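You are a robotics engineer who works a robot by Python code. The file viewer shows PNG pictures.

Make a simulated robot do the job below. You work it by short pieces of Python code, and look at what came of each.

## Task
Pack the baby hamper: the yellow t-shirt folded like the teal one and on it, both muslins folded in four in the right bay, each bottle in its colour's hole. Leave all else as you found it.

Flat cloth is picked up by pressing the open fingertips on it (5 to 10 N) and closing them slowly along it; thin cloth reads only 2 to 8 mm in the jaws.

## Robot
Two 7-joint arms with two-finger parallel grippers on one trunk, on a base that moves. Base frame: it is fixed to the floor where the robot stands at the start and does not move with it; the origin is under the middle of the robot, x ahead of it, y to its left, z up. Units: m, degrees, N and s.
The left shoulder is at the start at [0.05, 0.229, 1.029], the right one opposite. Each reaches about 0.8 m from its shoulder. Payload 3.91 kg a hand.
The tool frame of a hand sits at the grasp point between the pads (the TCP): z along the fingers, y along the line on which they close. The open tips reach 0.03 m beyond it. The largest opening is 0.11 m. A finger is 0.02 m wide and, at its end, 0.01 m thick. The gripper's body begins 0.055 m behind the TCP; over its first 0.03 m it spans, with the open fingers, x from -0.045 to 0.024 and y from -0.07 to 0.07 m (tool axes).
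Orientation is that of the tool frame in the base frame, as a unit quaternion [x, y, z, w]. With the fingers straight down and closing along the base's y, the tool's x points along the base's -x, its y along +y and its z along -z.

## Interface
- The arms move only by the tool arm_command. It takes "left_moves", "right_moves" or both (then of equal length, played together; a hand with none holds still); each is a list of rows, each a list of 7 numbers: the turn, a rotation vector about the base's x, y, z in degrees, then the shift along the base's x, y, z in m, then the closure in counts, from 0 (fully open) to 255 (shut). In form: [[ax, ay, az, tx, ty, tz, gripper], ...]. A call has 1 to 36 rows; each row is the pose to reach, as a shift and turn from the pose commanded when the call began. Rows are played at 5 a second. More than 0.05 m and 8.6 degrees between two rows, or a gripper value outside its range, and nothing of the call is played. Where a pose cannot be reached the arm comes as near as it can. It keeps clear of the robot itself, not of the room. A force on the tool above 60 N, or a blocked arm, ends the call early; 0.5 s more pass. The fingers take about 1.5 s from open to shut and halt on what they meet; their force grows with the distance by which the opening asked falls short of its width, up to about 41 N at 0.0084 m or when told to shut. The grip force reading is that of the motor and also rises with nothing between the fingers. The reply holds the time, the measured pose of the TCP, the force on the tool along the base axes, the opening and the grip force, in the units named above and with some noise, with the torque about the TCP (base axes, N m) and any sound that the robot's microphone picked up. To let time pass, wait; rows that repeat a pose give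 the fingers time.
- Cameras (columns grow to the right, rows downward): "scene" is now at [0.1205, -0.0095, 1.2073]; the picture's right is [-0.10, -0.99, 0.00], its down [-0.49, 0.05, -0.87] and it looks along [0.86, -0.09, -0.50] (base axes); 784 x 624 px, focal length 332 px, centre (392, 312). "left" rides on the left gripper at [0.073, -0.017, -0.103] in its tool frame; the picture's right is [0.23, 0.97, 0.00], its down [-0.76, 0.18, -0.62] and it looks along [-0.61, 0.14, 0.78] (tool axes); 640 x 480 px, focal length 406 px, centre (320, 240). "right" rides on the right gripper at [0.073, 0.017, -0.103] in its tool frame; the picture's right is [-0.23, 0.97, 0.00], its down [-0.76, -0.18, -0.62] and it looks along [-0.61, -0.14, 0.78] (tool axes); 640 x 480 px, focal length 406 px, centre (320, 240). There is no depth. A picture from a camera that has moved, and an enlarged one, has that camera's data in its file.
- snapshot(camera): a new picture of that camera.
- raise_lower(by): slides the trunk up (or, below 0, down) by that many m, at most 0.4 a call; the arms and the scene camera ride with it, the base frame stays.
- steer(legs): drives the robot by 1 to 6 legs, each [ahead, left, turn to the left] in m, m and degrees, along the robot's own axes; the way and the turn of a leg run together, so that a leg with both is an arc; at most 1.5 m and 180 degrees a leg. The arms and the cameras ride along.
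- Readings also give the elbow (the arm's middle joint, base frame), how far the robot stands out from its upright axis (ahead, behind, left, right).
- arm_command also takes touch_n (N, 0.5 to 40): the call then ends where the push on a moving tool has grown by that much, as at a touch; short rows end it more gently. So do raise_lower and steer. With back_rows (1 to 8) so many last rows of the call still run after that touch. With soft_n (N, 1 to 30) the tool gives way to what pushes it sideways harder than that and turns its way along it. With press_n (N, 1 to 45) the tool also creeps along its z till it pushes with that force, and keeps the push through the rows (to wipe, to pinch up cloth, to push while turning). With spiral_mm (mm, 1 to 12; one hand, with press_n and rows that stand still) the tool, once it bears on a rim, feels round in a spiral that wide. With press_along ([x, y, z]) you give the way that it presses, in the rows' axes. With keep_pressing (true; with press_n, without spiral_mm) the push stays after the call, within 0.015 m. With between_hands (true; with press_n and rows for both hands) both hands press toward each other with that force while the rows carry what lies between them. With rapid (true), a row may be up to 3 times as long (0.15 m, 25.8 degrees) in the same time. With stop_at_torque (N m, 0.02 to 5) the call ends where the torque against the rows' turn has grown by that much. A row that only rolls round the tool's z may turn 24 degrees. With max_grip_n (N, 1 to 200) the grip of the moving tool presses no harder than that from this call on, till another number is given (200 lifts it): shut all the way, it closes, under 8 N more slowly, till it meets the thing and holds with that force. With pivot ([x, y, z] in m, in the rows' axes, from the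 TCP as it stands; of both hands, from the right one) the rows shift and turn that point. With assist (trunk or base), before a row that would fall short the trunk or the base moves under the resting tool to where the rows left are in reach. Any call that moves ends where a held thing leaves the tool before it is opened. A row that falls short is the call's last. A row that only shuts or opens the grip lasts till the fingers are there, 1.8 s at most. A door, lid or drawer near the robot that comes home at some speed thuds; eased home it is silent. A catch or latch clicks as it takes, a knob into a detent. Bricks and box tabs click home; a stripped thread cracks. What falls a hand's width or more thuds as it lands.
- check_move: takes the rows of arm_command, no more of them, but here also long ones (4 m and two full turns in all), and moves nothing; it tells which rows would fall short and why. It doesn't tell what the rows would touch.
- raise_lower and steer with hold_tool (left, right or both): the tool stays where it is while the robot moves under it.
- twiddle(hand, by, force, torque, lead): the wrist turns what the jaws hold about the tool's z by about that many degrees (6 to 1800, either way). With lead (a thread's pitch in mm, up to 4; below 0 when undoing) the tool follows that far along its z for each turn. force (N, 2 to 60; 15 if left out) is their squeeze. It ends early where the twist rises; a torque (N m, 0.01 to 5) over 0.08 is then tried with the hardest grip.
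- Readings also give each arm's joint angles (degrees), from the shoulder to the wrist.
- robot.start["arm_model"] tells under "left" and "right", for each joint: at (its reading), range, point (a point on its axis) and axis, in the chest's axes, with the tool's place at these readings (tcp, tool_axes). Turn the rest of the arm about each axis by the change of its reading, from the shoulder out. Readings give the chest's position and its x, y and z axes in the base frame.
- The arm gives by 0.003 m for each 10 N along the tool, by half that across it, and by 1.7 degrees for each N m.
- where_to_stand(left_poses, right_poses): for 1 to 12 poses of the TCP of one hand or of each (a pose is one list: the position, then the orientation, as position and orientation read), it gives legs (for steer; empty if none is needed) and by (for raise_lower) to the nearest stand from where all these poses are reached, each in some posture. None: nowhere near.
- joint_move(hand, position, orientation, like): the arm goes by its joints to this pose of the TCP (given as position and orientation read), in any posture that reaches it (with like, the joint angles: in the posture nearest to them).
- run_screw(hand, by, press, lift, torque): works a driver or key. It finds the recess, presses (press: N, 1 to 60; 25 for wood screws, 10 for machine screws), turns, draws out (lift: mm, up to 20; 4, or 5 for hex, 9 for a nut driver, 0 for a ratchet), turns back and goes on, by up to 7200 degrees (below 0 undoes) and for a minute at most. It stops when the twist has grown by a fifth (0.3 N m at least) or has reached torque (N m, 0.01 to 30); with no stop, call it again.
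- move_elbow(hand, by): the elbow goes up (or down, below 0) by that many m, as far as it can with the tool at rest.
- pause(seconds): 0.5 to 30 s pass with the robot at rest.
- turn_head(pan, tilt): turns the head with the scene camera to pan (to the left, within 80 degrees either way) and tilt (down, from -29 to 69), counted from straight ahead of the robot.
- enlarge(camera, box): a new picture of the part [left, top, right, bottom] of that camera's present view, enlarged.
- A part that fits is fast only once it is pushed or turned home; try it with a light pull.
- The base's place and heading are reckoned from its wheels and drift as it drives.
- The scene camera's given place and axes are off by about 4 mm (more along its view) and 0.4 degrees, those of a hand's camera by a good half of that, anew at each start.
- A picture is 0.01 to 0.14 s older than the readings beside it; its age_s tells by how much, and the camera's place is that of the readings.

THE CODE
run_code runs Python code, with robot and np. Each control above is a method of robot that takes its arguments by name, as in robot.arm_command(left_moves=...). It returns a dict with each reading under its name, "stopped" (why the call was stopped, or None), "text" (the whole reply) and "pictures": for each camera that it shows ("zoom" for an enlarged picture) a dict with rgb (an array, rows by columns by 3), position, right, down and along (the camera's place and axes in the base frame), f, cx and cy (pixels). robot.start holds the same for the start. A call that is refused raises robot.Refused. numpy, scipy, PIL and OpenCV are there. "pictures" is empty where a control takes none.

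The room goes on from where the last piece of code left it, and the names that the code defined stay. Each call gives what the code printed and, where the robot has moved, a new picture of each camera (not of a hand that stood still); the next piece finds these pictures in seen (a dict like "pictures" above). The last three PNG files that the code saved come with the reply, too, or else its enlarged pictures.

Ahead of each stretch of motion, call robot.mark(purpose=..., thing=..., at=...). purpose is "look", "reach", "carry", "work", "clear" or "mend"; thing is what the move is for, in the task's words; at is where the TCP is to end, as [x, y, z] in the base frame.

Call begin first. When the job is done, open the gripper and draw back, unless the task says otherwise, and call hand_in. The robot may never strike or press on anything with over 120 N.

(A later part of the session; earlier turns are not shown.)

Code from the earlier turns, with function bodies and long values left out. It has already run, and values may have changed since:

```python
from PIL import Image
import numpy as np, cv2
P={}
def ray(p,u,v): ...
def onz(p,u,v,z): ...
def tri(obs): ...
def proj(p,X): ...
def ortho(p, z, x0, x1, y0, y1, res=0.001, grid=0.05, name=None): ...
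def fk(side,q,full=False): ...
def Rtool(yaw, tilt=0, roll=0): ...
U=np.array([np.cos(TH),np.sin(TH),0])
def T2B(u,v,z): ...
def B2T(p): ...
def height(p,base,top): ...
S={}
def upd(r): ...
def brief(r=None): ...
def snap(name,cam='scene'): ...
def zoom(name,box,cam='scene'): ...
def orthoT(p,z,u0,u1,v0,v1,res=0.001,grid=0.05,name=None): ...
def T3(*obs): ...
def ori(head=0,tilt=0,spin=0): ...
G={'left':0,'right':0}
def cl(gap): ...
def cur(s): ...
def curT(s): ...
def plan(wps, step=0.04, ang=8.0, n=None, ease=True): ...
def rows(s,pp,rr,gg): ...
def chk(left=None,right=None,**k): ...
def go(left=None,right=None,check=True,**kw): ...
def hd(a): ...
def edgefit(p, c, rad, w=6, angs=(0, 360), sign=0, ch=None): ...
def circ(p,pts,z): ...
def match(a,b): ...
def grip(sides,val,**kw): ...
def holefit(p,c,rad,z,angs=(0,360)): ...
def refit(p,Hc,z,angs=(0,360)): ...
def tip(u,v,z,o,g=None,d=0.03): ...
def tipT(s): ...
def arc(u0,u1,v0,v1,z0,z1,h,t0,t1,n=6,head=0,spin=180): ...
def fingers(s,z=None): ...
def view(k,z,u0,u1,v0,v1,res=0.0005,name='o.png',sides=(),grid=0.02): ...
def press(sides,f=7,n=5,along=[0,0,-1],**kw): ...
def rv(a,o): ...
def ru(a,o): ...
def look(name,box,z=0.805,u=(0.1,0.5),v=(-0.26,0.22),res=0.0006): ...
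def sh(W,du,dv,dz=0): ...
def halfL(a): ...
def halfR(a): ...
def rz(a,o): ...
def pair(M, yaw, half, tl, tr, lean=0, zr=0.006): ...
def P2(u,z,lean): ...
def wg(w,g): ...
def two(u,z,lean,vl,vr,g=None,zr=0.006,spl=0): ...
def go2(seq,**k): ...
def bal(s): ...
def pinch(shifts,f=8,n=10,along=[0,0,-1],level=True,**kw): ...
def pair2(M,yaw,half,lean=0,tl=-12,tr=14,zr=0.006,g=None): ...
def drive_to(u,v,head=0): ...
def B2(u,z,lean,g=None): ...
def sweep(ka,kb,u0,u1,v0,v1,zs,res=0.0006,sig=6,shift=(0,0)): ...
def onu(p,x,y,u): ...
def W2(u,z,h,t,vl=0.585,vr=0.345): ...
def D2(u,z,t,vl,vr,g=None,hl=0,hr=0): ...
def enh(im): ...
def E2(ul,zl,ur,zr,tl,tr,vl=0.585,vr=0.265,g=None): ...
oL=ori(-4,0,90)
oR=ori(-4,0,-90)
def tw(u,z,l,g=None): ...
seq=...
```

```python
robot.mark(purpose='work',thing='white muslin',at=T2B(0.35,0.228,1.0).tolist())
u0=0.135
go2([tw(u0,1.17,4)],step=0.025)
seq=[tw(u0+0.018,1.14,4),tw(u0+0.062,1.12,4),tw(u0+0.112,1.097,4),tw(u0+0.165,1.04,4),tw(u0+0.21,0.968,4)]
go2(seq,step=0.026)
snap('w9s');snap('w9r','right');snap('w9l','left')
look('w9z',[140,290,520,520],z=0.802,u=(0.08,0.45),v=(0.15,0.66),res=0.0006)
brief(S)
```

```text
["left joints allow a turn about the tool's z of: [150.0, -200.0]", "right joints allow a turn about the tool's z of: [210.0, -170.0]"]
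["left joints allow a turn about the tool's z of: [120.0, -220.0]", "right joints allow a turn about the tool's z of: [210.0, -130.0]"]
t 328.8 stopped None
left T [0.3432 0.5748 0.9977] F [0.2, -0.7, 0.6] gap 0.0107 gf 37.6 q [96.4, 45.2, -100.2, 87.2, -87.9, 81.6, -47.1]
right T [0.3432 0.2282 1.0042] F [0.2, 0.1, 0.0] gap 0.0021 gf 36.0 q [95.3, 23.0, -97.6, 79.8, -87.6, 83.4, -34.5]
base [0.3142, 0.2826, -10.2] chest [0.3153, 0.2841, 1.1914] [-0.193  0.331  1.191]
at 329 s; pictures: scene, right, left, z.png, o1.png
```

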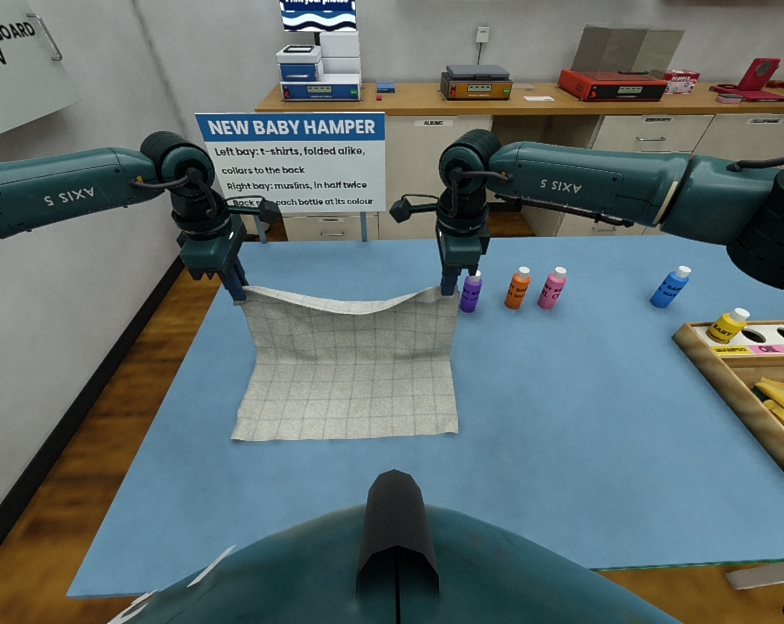

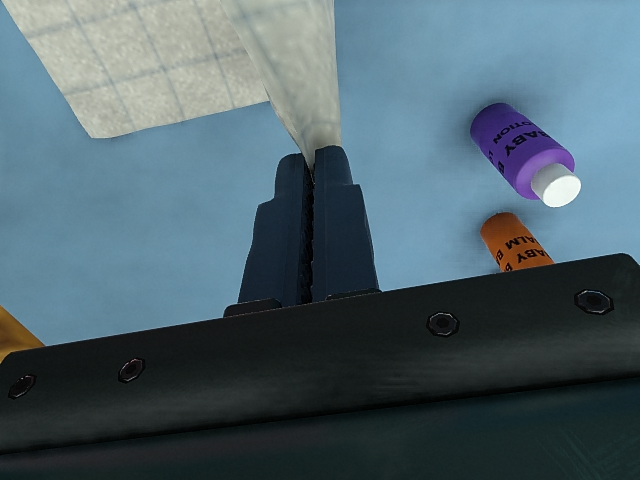

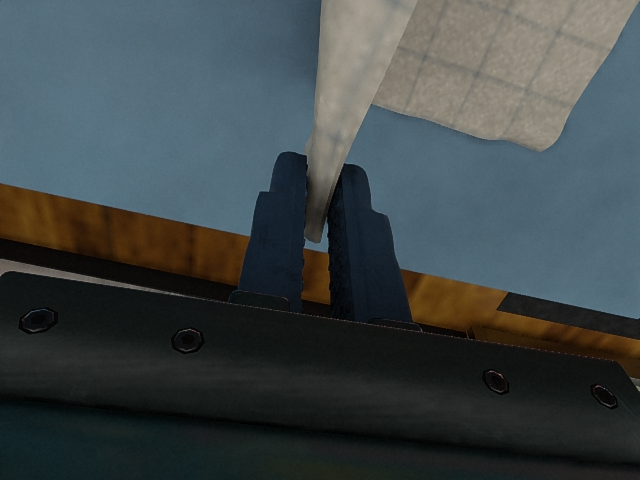

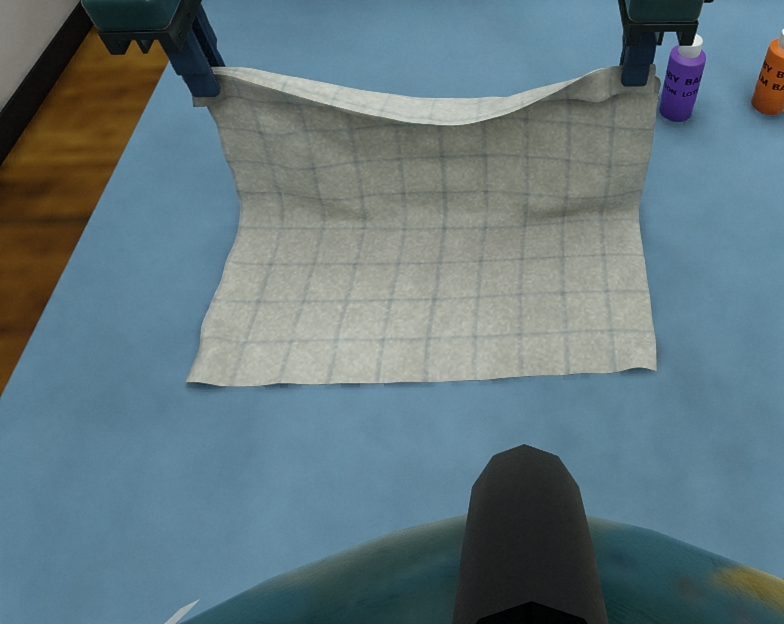

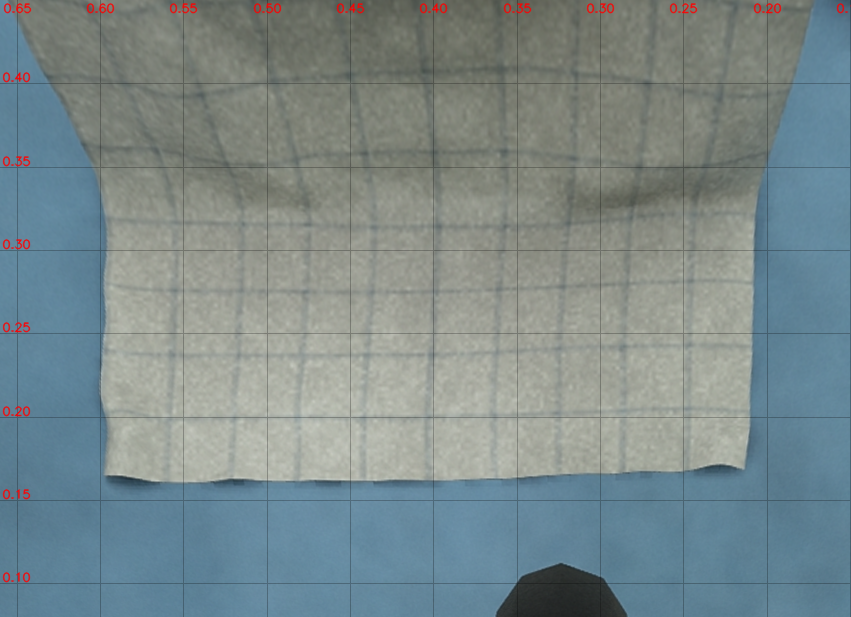

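```python
cL=B2T(onz(P['w9l'],545,151,0.80));cR=B2T(onz(P['w9r'],93,138,0.806));print(cL,cR)
print([B2T(onz(P['w9l'],*p,0.797)).round(3) for p in [(635,30),(600,70),(430,122),(375,104)]],[B2T(onz(P['w9r'],*p,0.803)).round(3) for p in [(20,30),(60,92),(180,122),(268,101)]])
```

```text
[0.1731 0.5988 0.8   ] [0.1771 0.2113 0.806 ]
[array([0.163, 0.51 , 0.797]), array([0.169, 0.537, 0.797]), array([0.265, 0.601, 0.797]), array([0.31 , 0.598, 0.797])] [array([0.172, 0.288, 0.803]), array([0.172, 0.247, 0.803]), array([0.244, 0.206, 0.803]), array([0.313, 0.204, 0.803])]
at 329 s; pictures: none, as the robot has not moved
```

```python
robot.mark(purpose='work',thing='white muslin',at=T2B(0.245,0.227,0.838).tolist())
def tw(u,z,l,g=None): return tip(u,0.577,z,ori(0,l,90),g),tip(u+0.002,0.227,z+0.006,ori(0,l,-90),g)
t0={s:np.array(S[s+'_wrist_torque']) for s in ('left','right')}
seq=[tw(0.355,0.94,4),tw(0.335,0.915,6),tw(0.29,0.89,8),tw(0.255,0.85,5),tw(0.243,0.804,0)]
go2(seq,step=0.022)
snap('x0s');snap('x0r','right');snap('x0l','left')
look('x0z',[160,290,520,500],z=0.802,u=(0.1,0.45),v=(0.15,0.66),res=0.0006)
brief(S)
```

```text
["left joints allow a turn about the tool's z of: [130.0, -210.0]", "right joints allow a turn about the tool's z of: [230.0, -150.0]"]
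t 332.1 stopped None
left T [0.2425 0.577  0.8344] F [0.2, -0.9, 1.2] gap 0.0107 gf 37.7 q [80.7, 51.4, -109.0, 101.5, -101.9, 65.8, -35.6]
right T [0.2454 0.227  0.8399] F [0.1, 0.0, 0.2] gap 0.0021 gf 36.4 q [80.7, 27.6, -107.6, 95.1, -101.0, 68.8, -19.8]
base [0.3142, 0.2826, -10.2] chest [0.3152, 0.2841, 1.1918] [-0.193  0.331  1.192]
at 332 s; pictures: scene, right, left, z.png, o1.png
```

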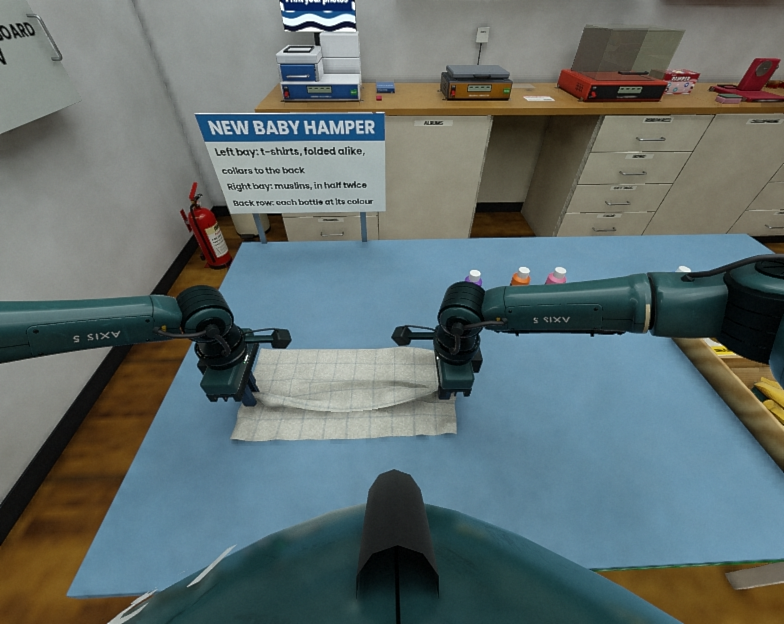

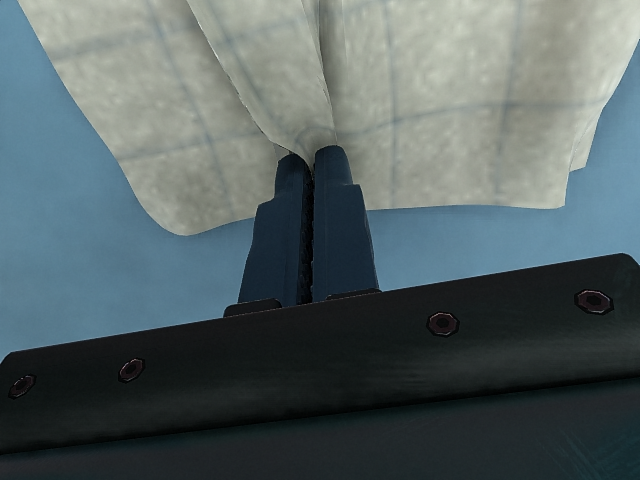

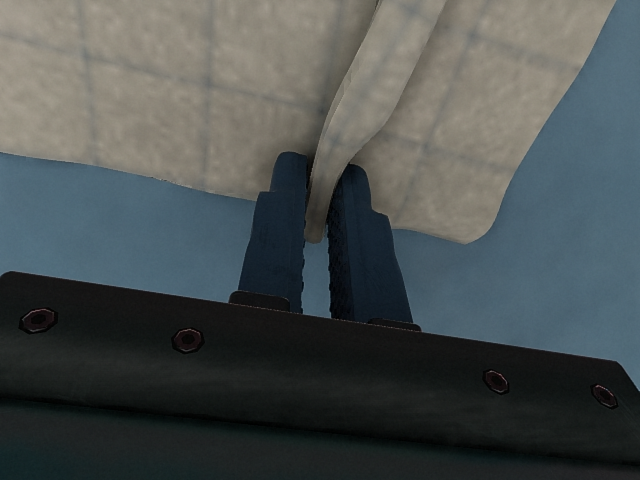

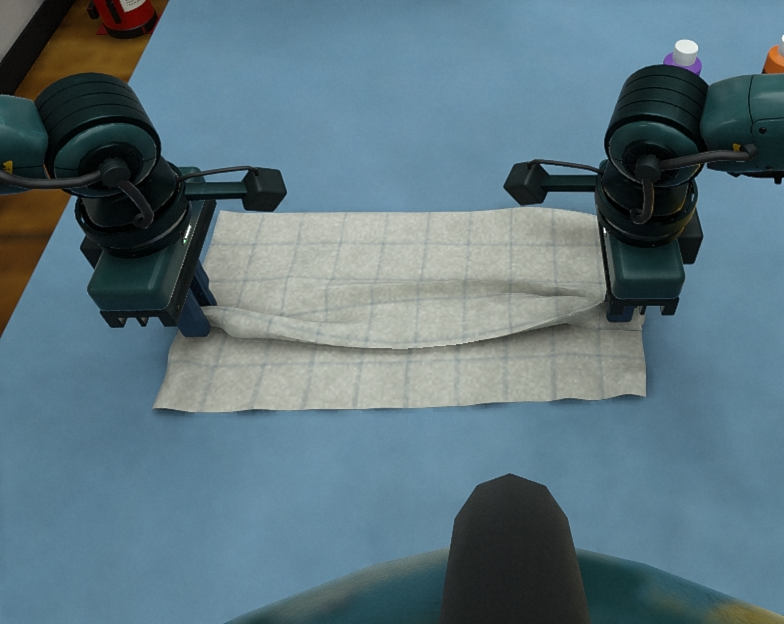

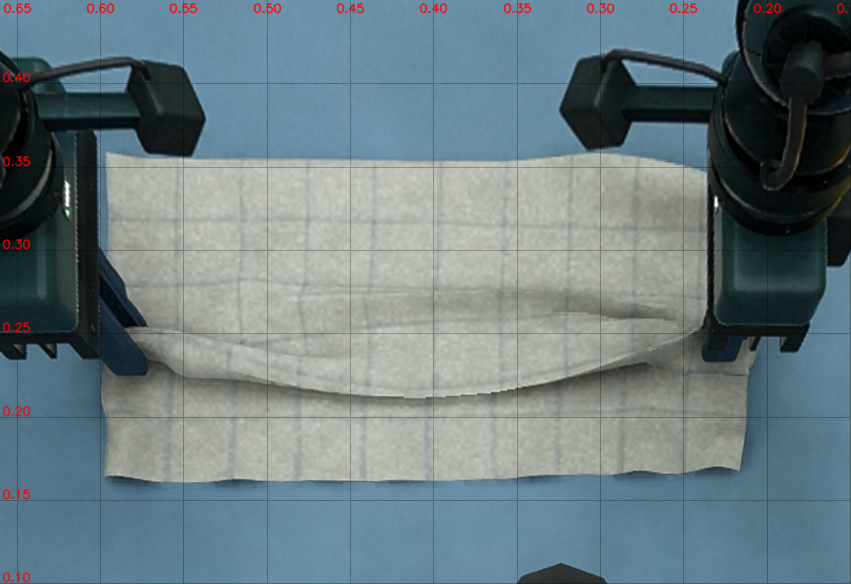

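```python
robot.mark(purpose='work',thing='white muslin',at=T2B(0.212,0.227,0.834).tolist())
n=9;mv={}
for s,g0 in (('left',0.0107),('right',0.003)):
    rw=[[0,0,0,0,0,0,255.0]]*3
    for k in list(range(1,n+1))+[n]:
        gap=g0+(0.07-g0)*k/n;d=-(gap-g0)/2*U
        rw.append([0,0,0,*map(float,d),cl(gap)])
    mv[s+'_moves']=rw
r=upd(robot.arm_command(**mv,press_n=3.5,press_along=[0,0,-1]));G['left']=G['right']=cl(0.07)
snap('x1s');snap('x1r','right');snap('x1l','left')
look('x1z',[160,290,520,500],z=0.802,u=(0.1,0.45),v=(0.15,0.66),res=0.0006)
brief(S);print(tipT('left'),tipT('right'))
```

```text
t 335.5 stopped None
left T [0.2128 0.5775 0.8276] F [0.6, -0.7, 0.8] gap 0.0702 gf 0.1 q [79.5, 54.4, -110.0, 107.5, -105.9, 65.2, -31.4]
right T [0.2115 0.227  0.834 ] F [-0.4, 0.1, 3.1] gap 0.0705 gf 0.0 q [79.9, 29.4, -108.9, 102.1, -104.6, 68.6, -14.1]
base [0.3142, 0.2826, -10.2] chest [0.315, 0.2842, 1.1918] [-0.193  0.331  1.192]
[0.2128 0.5776 0.7976] [0.2116 0.2271 0.804 ]
at 335 s; pictures: scene, right, left, z.png, o1.png
```

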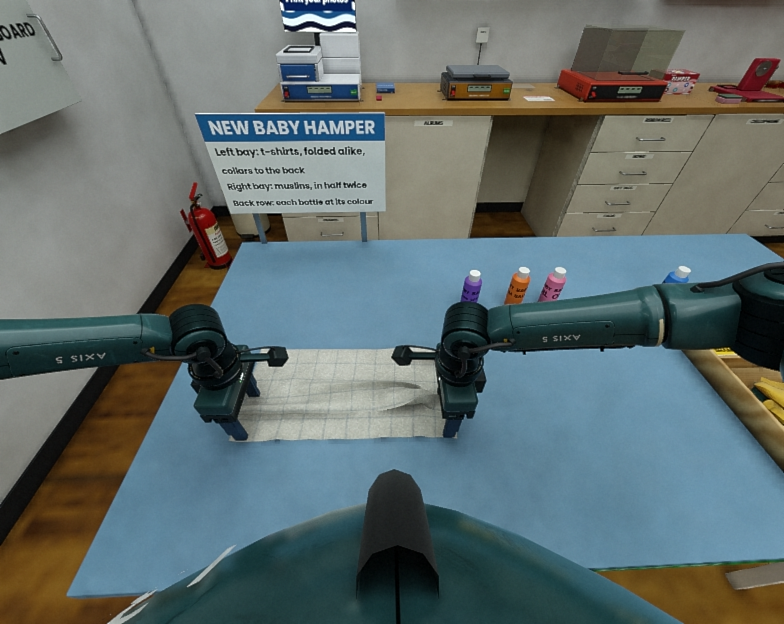

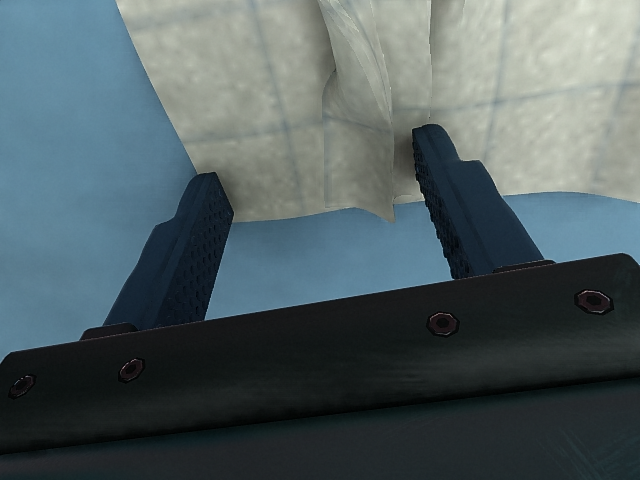

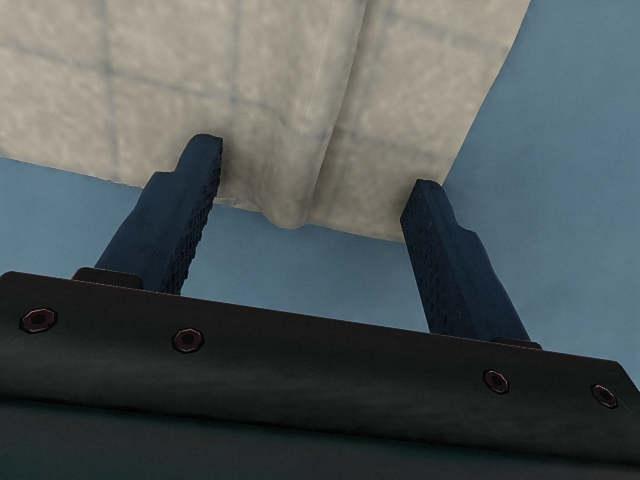

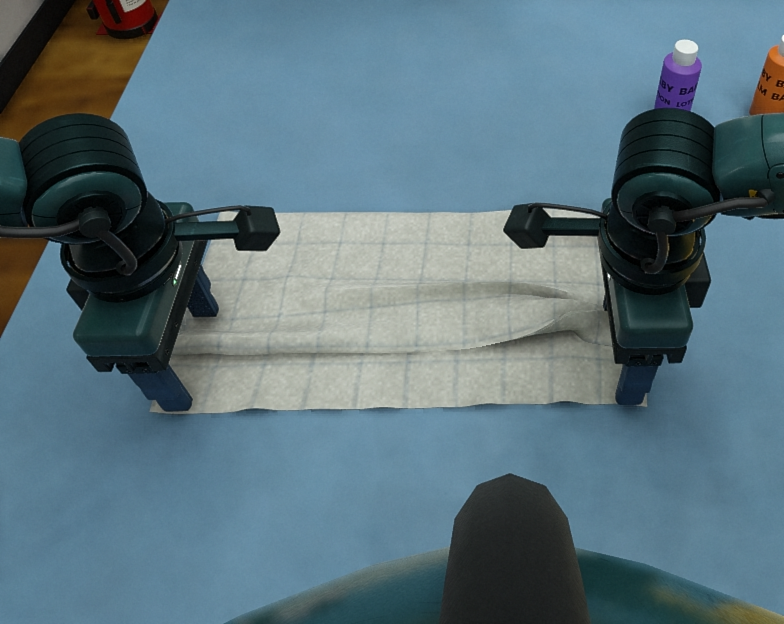

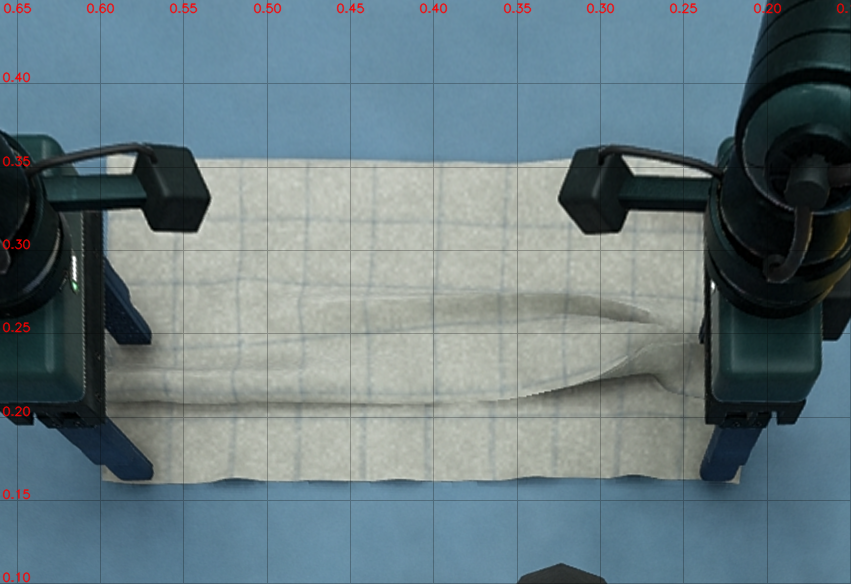

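```python
a=view('x1l',0.803,0.15,0.29,0.52,0.62,0.00025,None,sides=('left',));b=view('x1r',0.812,0.15,0.29,0.185,0.285,0.00025,None,sides=('right',))
n_=min(len(a),len(b));Image.fromarray(np.hstack([a[:n_],b[:n_]])).save('o1.png')
zoom('x1l2',[190,60,430,260],'left');Image.fromarray(enh(P['x1l2']['rgb'])).save('z.png')
zoom('x1z2',[205,370,325,460]);Image.fromarray(enh(P['x1z2']['rgb'])).save('z2.png')
```

```text
at 335 s; pictures: o1.png, z.png, z2.png
```

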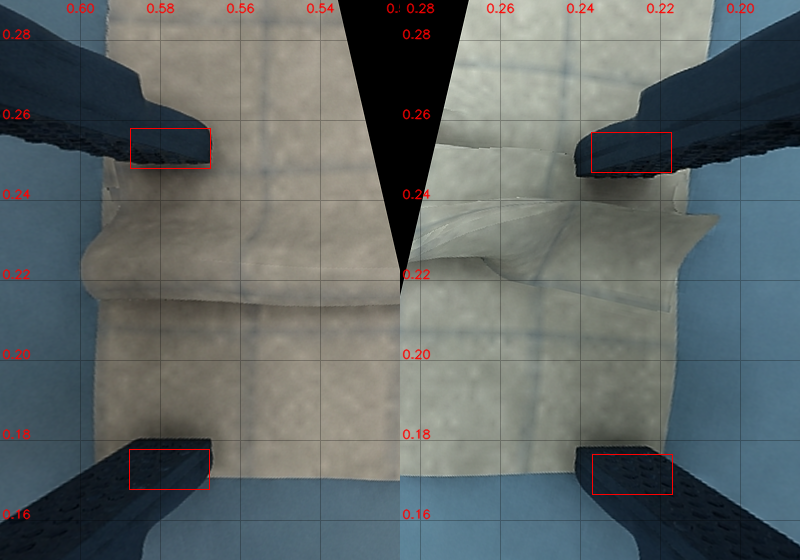

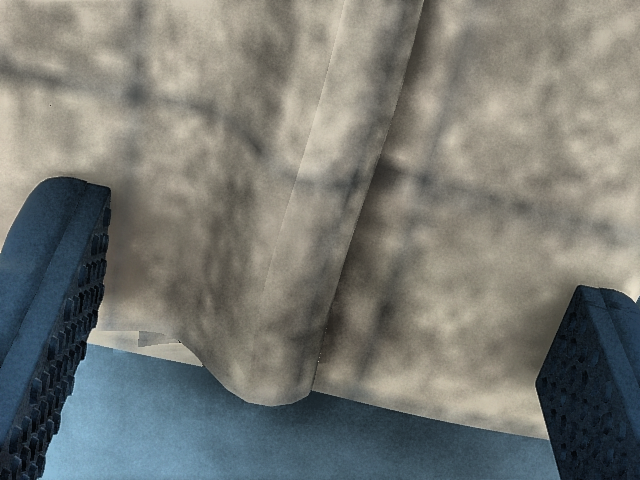

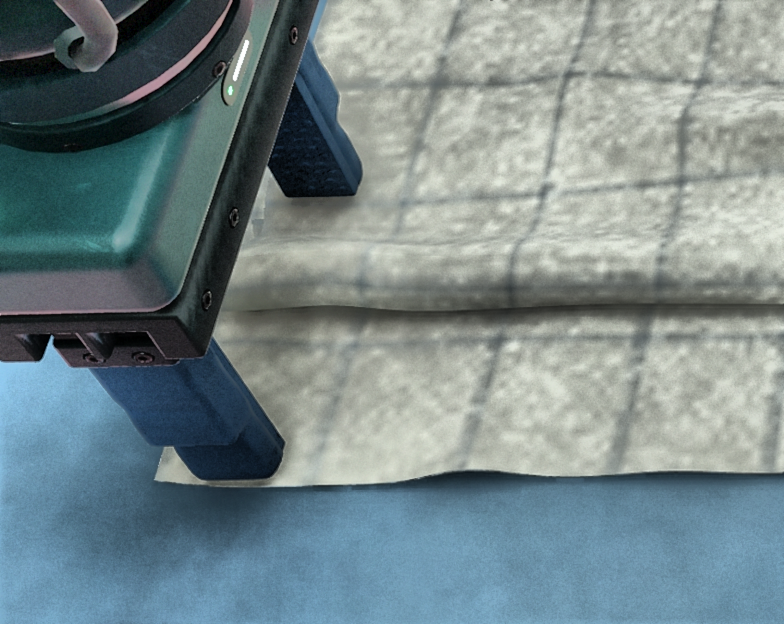

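```python
robot.mark(purpose='mend',thing='white muslin',at=T2B(0.229,0.227,0.84).tolist())
def tq(u,zl,zr,g=None,l=0): return tip(u,0.5775,zl,ori(0,l,90),g),tip(u+0.001,0.227,zr,ori(0,l,-90),g)
go2([tq(0.214,0.805,0.813,cl(0.068)),tq(0.228,0.8035,0.8115,cl(0.04))],step=0.006)
go2([tq(0.228,0.8015,0.811,cl(0.025)),tq(0.228,0.8015,0.811,cl(0.008))],n=4,ease=False)
grip(['left','right'],255)
brief(S)
```

```text
["left joints allow a turn about the tool's z of: [140.0, -210.0]", "right joints allow a turn about the tool's z of: [190.0, -150.0]"]
["left joints allow a turn about the tool's z of: [140.0, -210.0]", "right joints allow a turn about the tool's z of: [190.0, -150.0]"]
t 339.0 stopped None
left T [0.2283 0.5779 0.8313] F [0.5, -0.8, 0.7] gap 0.0021 gf 36.5 q [79.7, 53.1, -108.8, 104.2, -103.2, 65.7, -34.5]
right T [0.2281 0.2266 0.8403] F [0.3, 0.1, 0.1] gap 0.0021 gf 27.9 q [80.5, 28.8, -107.8, 99.2, -102.8, 69.3, -17.0]
base [0.3142, 0.2826, -10.2] chest [0.3153, 0.2841, 1.1918] [-0.193  0.331  1.192]
at 339 s; pictures: scene, right, left
```

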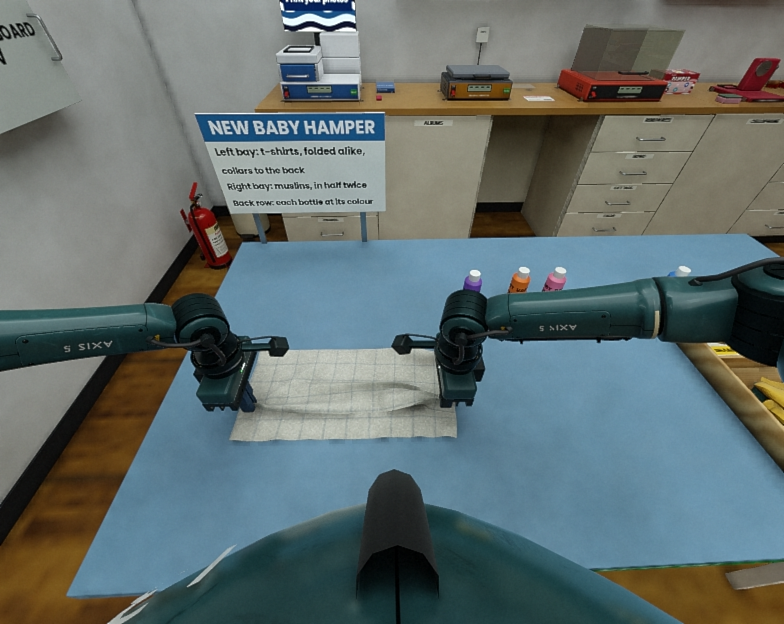

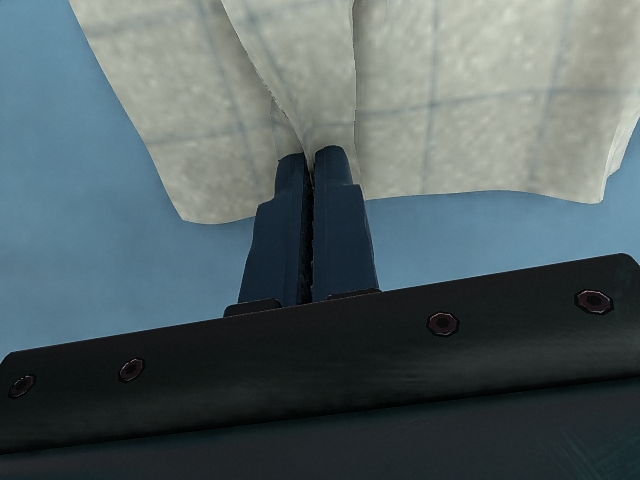

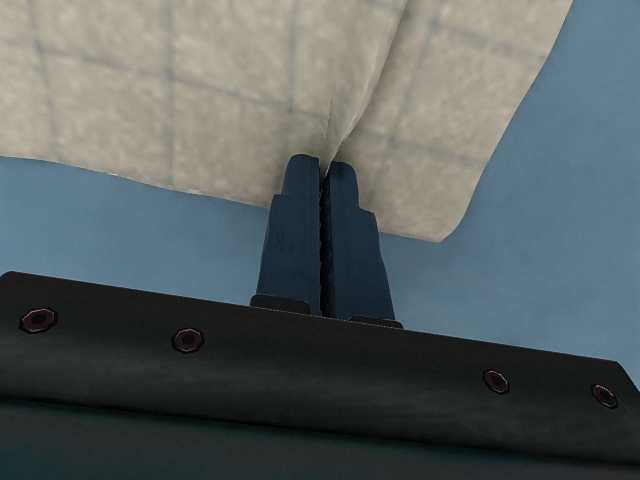

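```python
robot.mark(purpose='mend',thing='white muslin',at=T2B(0.26,0.227,0.915).tolist())
go2([tq(0.232,0.835,0.843),tq(0.255,0.88,0.887)],step=0.025)
snap('x2s');snap('x2r','right');snap('x2l','left')
zoom('x2z',[190,300,490,460]);Image.fromarray(P['x2z']['rgb']).save('z.png')
brief(S)
```

```text
["left joints allow a turn about the tool's z of: [130.0, -210.0]", "right joints allow a turn about the tool's z of: [190.0, -150.0]"]
t 340.5 stopped None
left T [0.2544 0.577  0.9105] F [0.4, -0.8, 0.4] gap 0.0021 gf 36.8 q [87.4, 53.9, -103.5, 104.8, -95.9, 75.5, -36.9]
right T [0.2561 0.2267 0.9176] F [0.1, -0.1, 0.0] gap 0.0021 gf 28.0 q [87.6, 29.3, -102.2, 97.9, -93.8, 77.1, -21.8]
base [0.3142, 0.2826, -10.2] chest [0.3153, 0.2841, 1.1918] [-0.193  0.331  1.192]
at 340 s; pictures: scene, right, left, z.png
```

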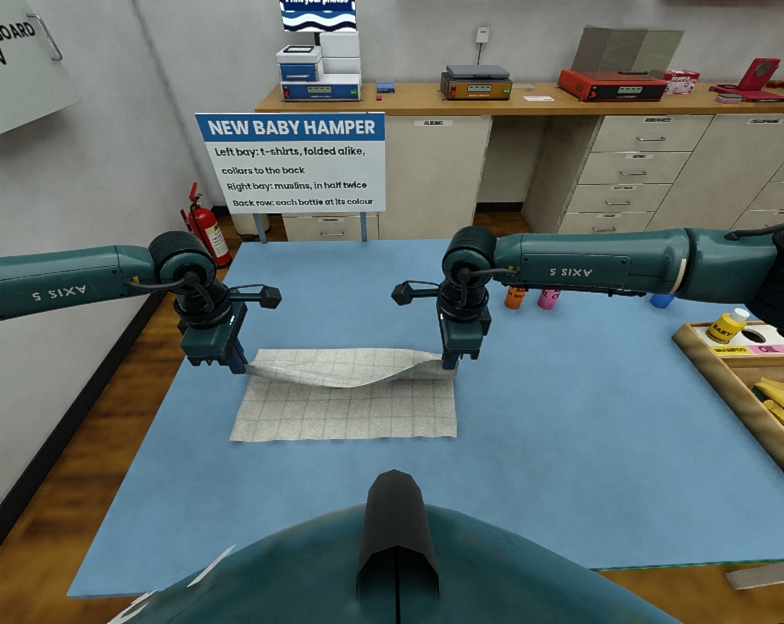

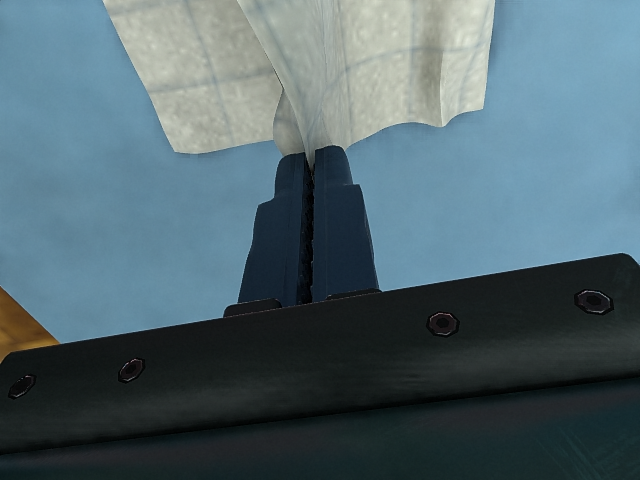

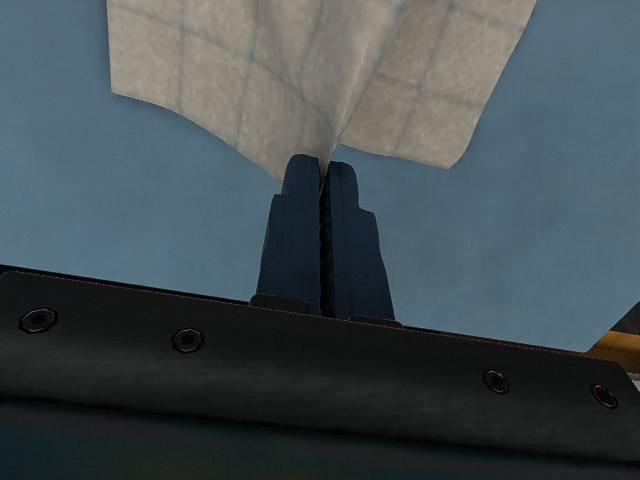

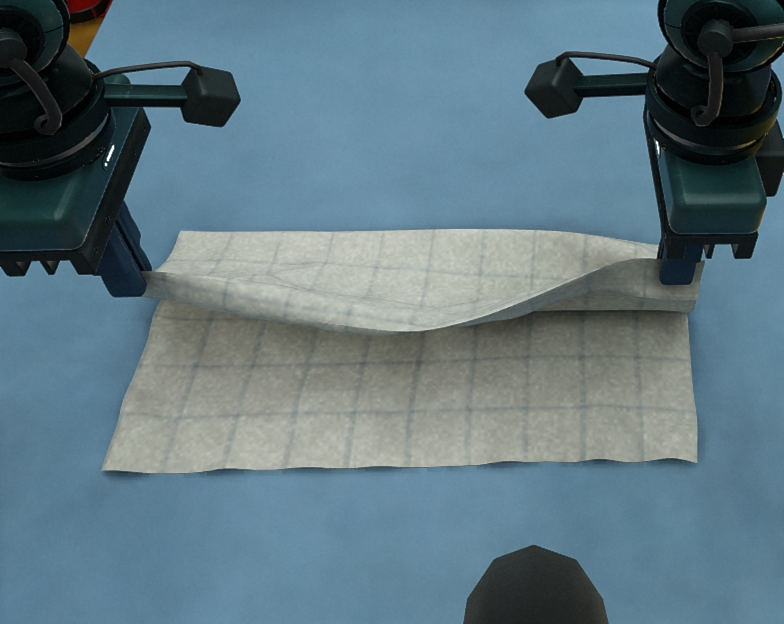

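```python
robot.mark(purpose='mend',thing='white muslin',at=T2B(0.47,0.227,0.86).tolist())
seq=[tq(0.305,0.915,0.921,l=4),tq(0.365,0.928,0.934,l=10),tq(0.43,0.90,0.906,l=18),tq(0.485,0.828,0.834,l=26)]
go2(seq,step=0.03)
robot.mark(purpose='reach',thing='white muslin',at=T2B(0.363,0.225,0.875).tolist())
seq=[tq(0.492,0.828,0.834,cl(0.028),26),tq(0.485,0.868,0.874,cl(0.04),24),tq(0.41,0.875,0.881,cl(0.07),8),tq(0.362,0.845,0.851,cl(0.07),0)]
go2(seq,step=0.03)
snap('x3s');snap('x3r','right');snap('x3l','left')
look('x3z',[190,260,490,460],z=0.802,u=(0.13,0.6),v=(0.15,0.66),res=0.0007)
a=view('x3l',0.797,0.28,0.44,0.51,0.65,0.0004,None,sides=('left',));b=view('x3r',0.803,0.28,0.44,0.16,0.30,0.0004,None,sides=('right',))
Image.fromarray(np.hstack([a[:400],b[:400]])).save('o2.png');brief(S)
```

```text
["left joints allow a turn about the tool's z of: [120.0, -230.0]", "right joints allow a turn about the tool's z of: [220.0, -130.0]"]
["left joints allow a turn about the tool's z of: [110.0, -220.0]", "right joints allow a turn about the tool's z of: [210.0, -120.0]"]
t 345.5 stopped None
left T [0.3622 0.5768 0.8746] F [0.5, -0.8, 0.7] gap 0.0697 gf 0.0 q [82.3, 37.6, -101.2, 71.9, -91.1, 73.2, -53.8]
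right T [0.3626 0.2274 0.881 ] F [-0.2, -0.1, 0.1] gap 0.0702 gf 0.1 q [82.2, 16.5, -100.2, 63.9, -91.1, 75.7, -42.7]
base [0.3142, 0.2826, -10.2] chest [0.3155, 0.284, 1.1911] [-0.193  0.331  1.191]
at 346 s; pictures: scene, right, left, z.png, o1.png, o2.png
```

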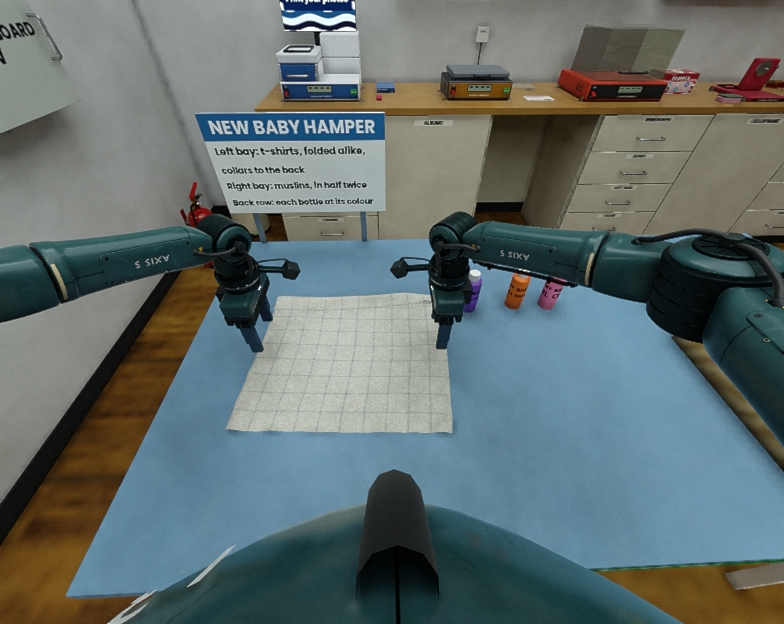

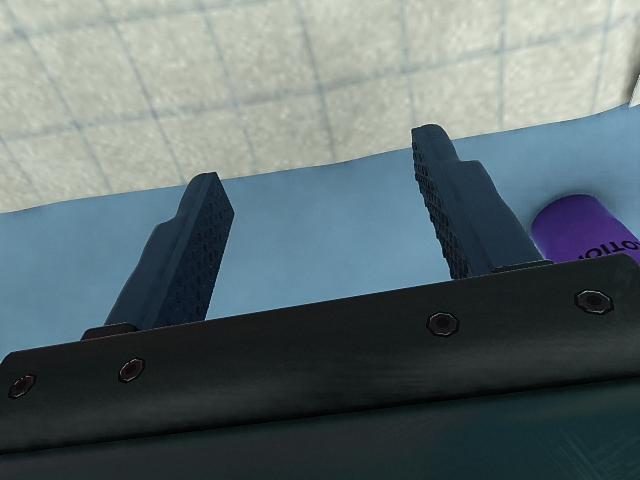

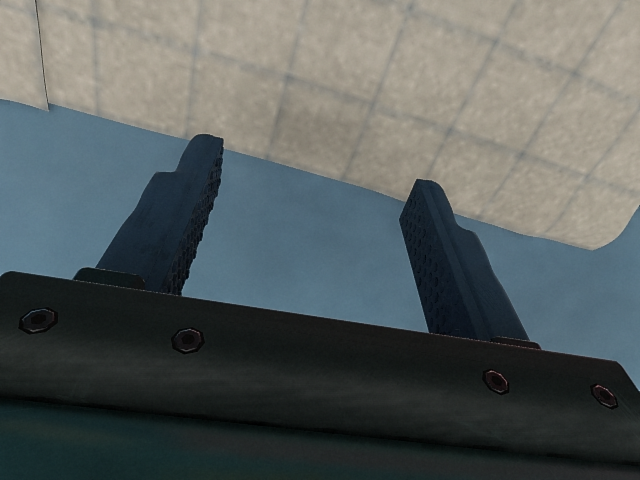

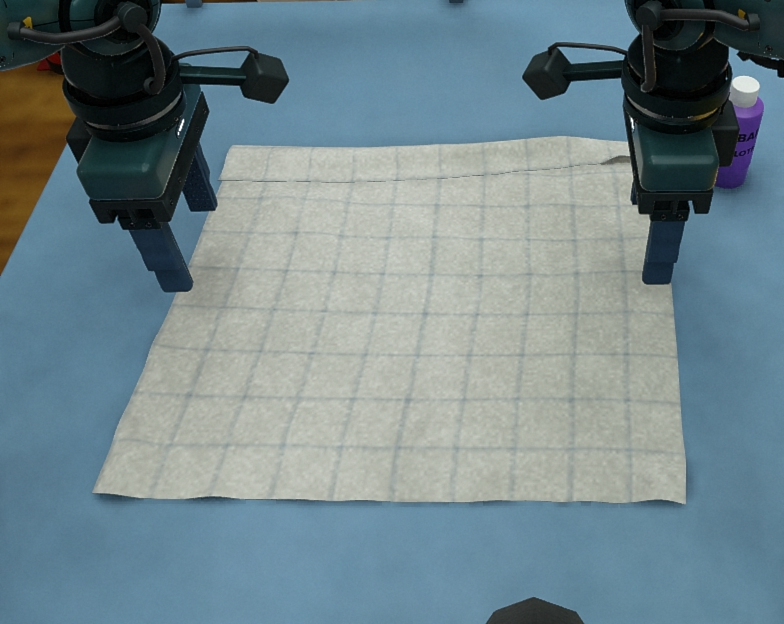

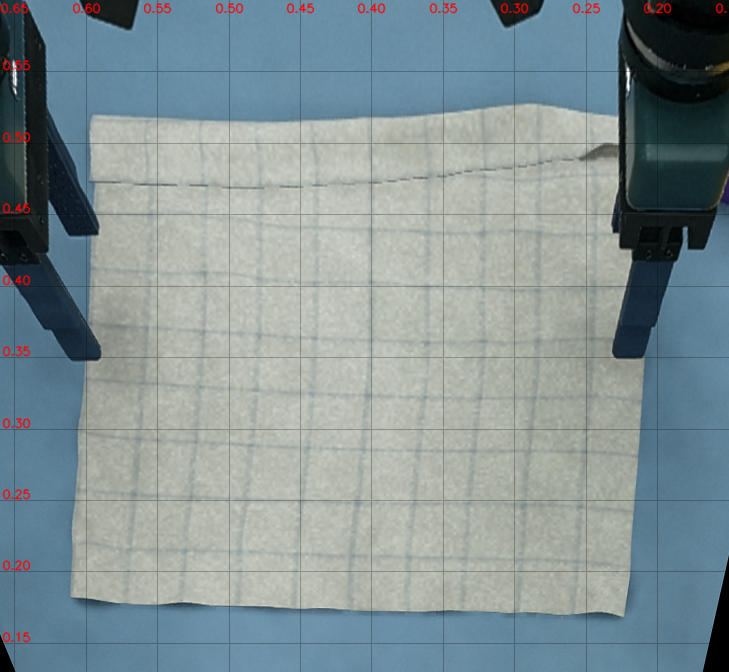

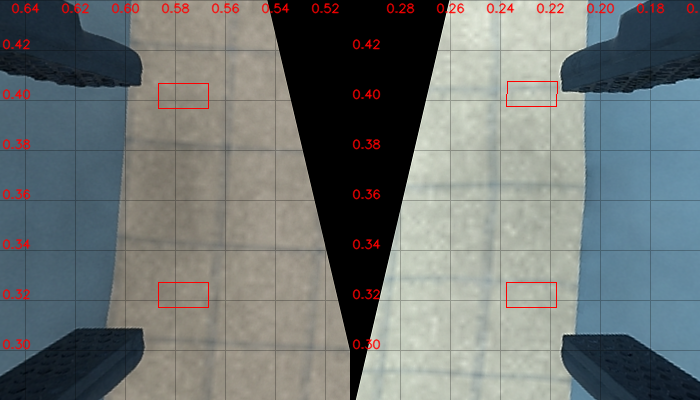

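```python
robot.mark(purpose='reach',thing='white muslin',at=T2B(0.366,0.223,0.833).tolist())
t0={s:np.array(S[s+'_wrist_torque']) for s in ('left','right')}
oL=ori(-2,0,90);oR=ori(-2,0,-90)
go2([(tip(0.381,0.583,0.82,oL),tip(0.366,0.223,0.826,oR)),(tip(0.382,0.584,0.801,oL),tip(0.366,0.223,0.807,oR))],step=0.02)
press(['left','right'],7,4,keep_pressing=True)
print(tipT('left'),tipT('right'),bal('left'),bal('right'))
pinch({'left':(0,0),'right':(0,0)},f=7,n=10)
brief(S)
```

```text
["left joints allow a turn about the tool's z of: [110.0, -230.0]", "right joints allow a turn about the tool's z of: [210.0, -120.0]"]
[]
[0.3823 0.5842 0.7969] [0.3666 0.2232 0.8023] -0.09042305899580502 0.2021037156241962
[]
t 357.6 stopped None
left T [0.3824 0.5837 0.827 ] F [0.2, -1.5, 6.4] gap 0.0029 gf 6.2 q [76.7, 31.8, -100.8, 58.7, -90.7, 69.1, -63.3]
right T [0.3671 0.2242 0.8323] F [-0.9, 0.8, 9.3] gap 0.0021 gf 30.3 q [77.1, 13.6, -101.3, 56.7, -93.0, 71.4, -44.5]
base [0.3142, 0.2826, -10.2] chest [0.3141, 0.2844, 1.1911] [-0.194  0.331  1.191]
at 358 s; pictures: scene, right, left
```

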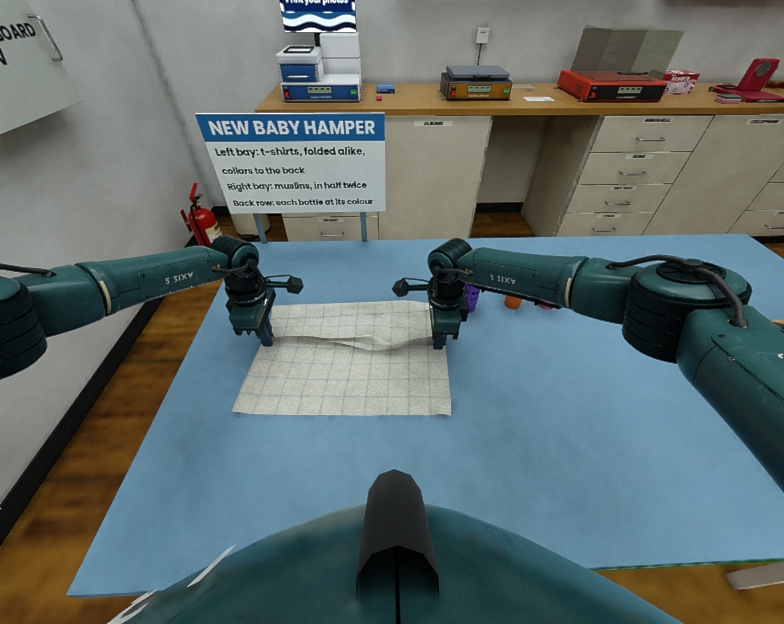

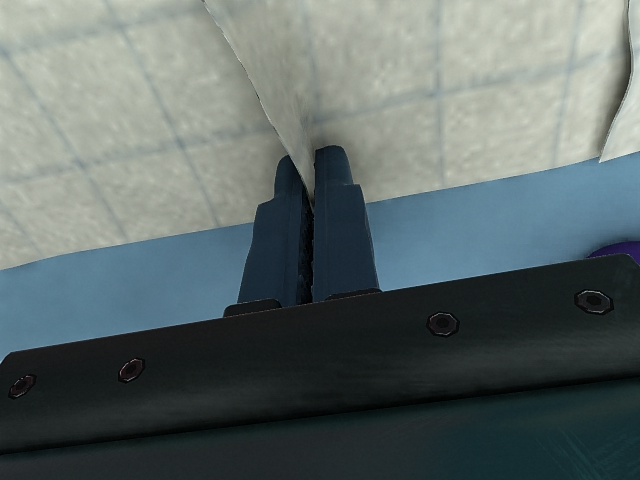

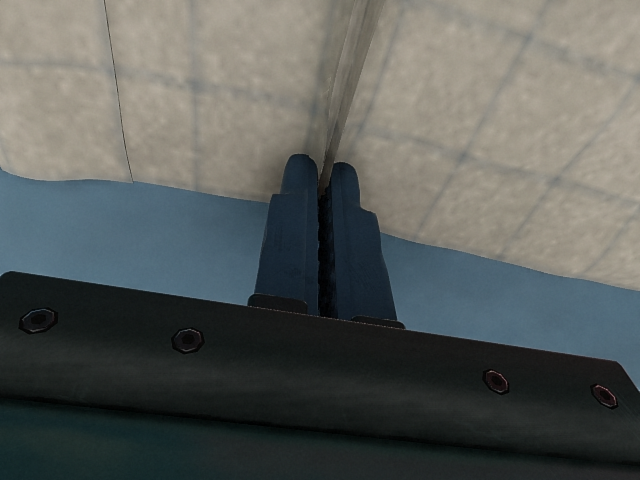

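```python
upd(robot.snapshot(camera='left'));print(S['left_opening'] if 'left_opening' in S else '');brief(S)
robot.mark(purpose='work',thing='white muslin',at=T2B(0.37,0.223,1.04).tolist())
def tw(u,z,l,g=None): return tip(u,0.583,z,ori(0,l,90),g),tip(u,0.223,z+0.006,ori(0,l,-90),g)
go2([(tip(0.382,0.584,0.84,oL),tip(0.367,0.224,0.846,oR)),tw(0.372,1.015,0)],step=0.03)
snap('x4s');snap('x4r','right');snap('x4l','left')
zoom('x4z',[190,230,500,420]);Image.fromarray(P['x4z']['rgb']).save('z.png');brief(S)
```

```text
t 357.6 stopped None
left T [0.3824 0.5837 0.827 ] F [0.2, -1.5, 6.4] gap 0.0029 gf 6.2 q [76.7, 31.8, -100.8, 58.7, -90.7, 69.1, -63.3]
right T [0.3671 0.2242 0.8323] F [-0.9, 0.8, 9.3] gap 0.0021 gf 30.3 q [77.1, 13.6, -101.3, 56.7, -93.0, 71.4, -44.5]
base [0.3142, 0.2826, -10.2] chest [0.3141, 0.2844, 1.1911] [-0.194  0.331  1.191]
["left joints allow a turn about the tool's z of: [110.0, -230.0]", "right joints allow a turn about the tool's z of: [220.0, -120.0]"]
t 359.8 stopped None
left T [0.3716 0.5841 1.0419] F [0.3, -0.9, 0.3] gap 0.0029 gf 6.3 q [96.9, 39.6, -94.0, 73.0, -84.6, 92.1, -55.4]
right T [0.3714 0.2217 1.047 ] F [-0.1, 0.2, -0.4] gap 0.0021 gf 31.0 q [96.6, 18.0, -92.9, 65.1, -83.5, 92.3, -43.6]
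base [0.3142, 0.2826, -10.2] chest [0.315, 0.2841, 1.1909] [-0.193  0.331  1.191]
at 361 s; pictures: scene, right, left, z.png
```

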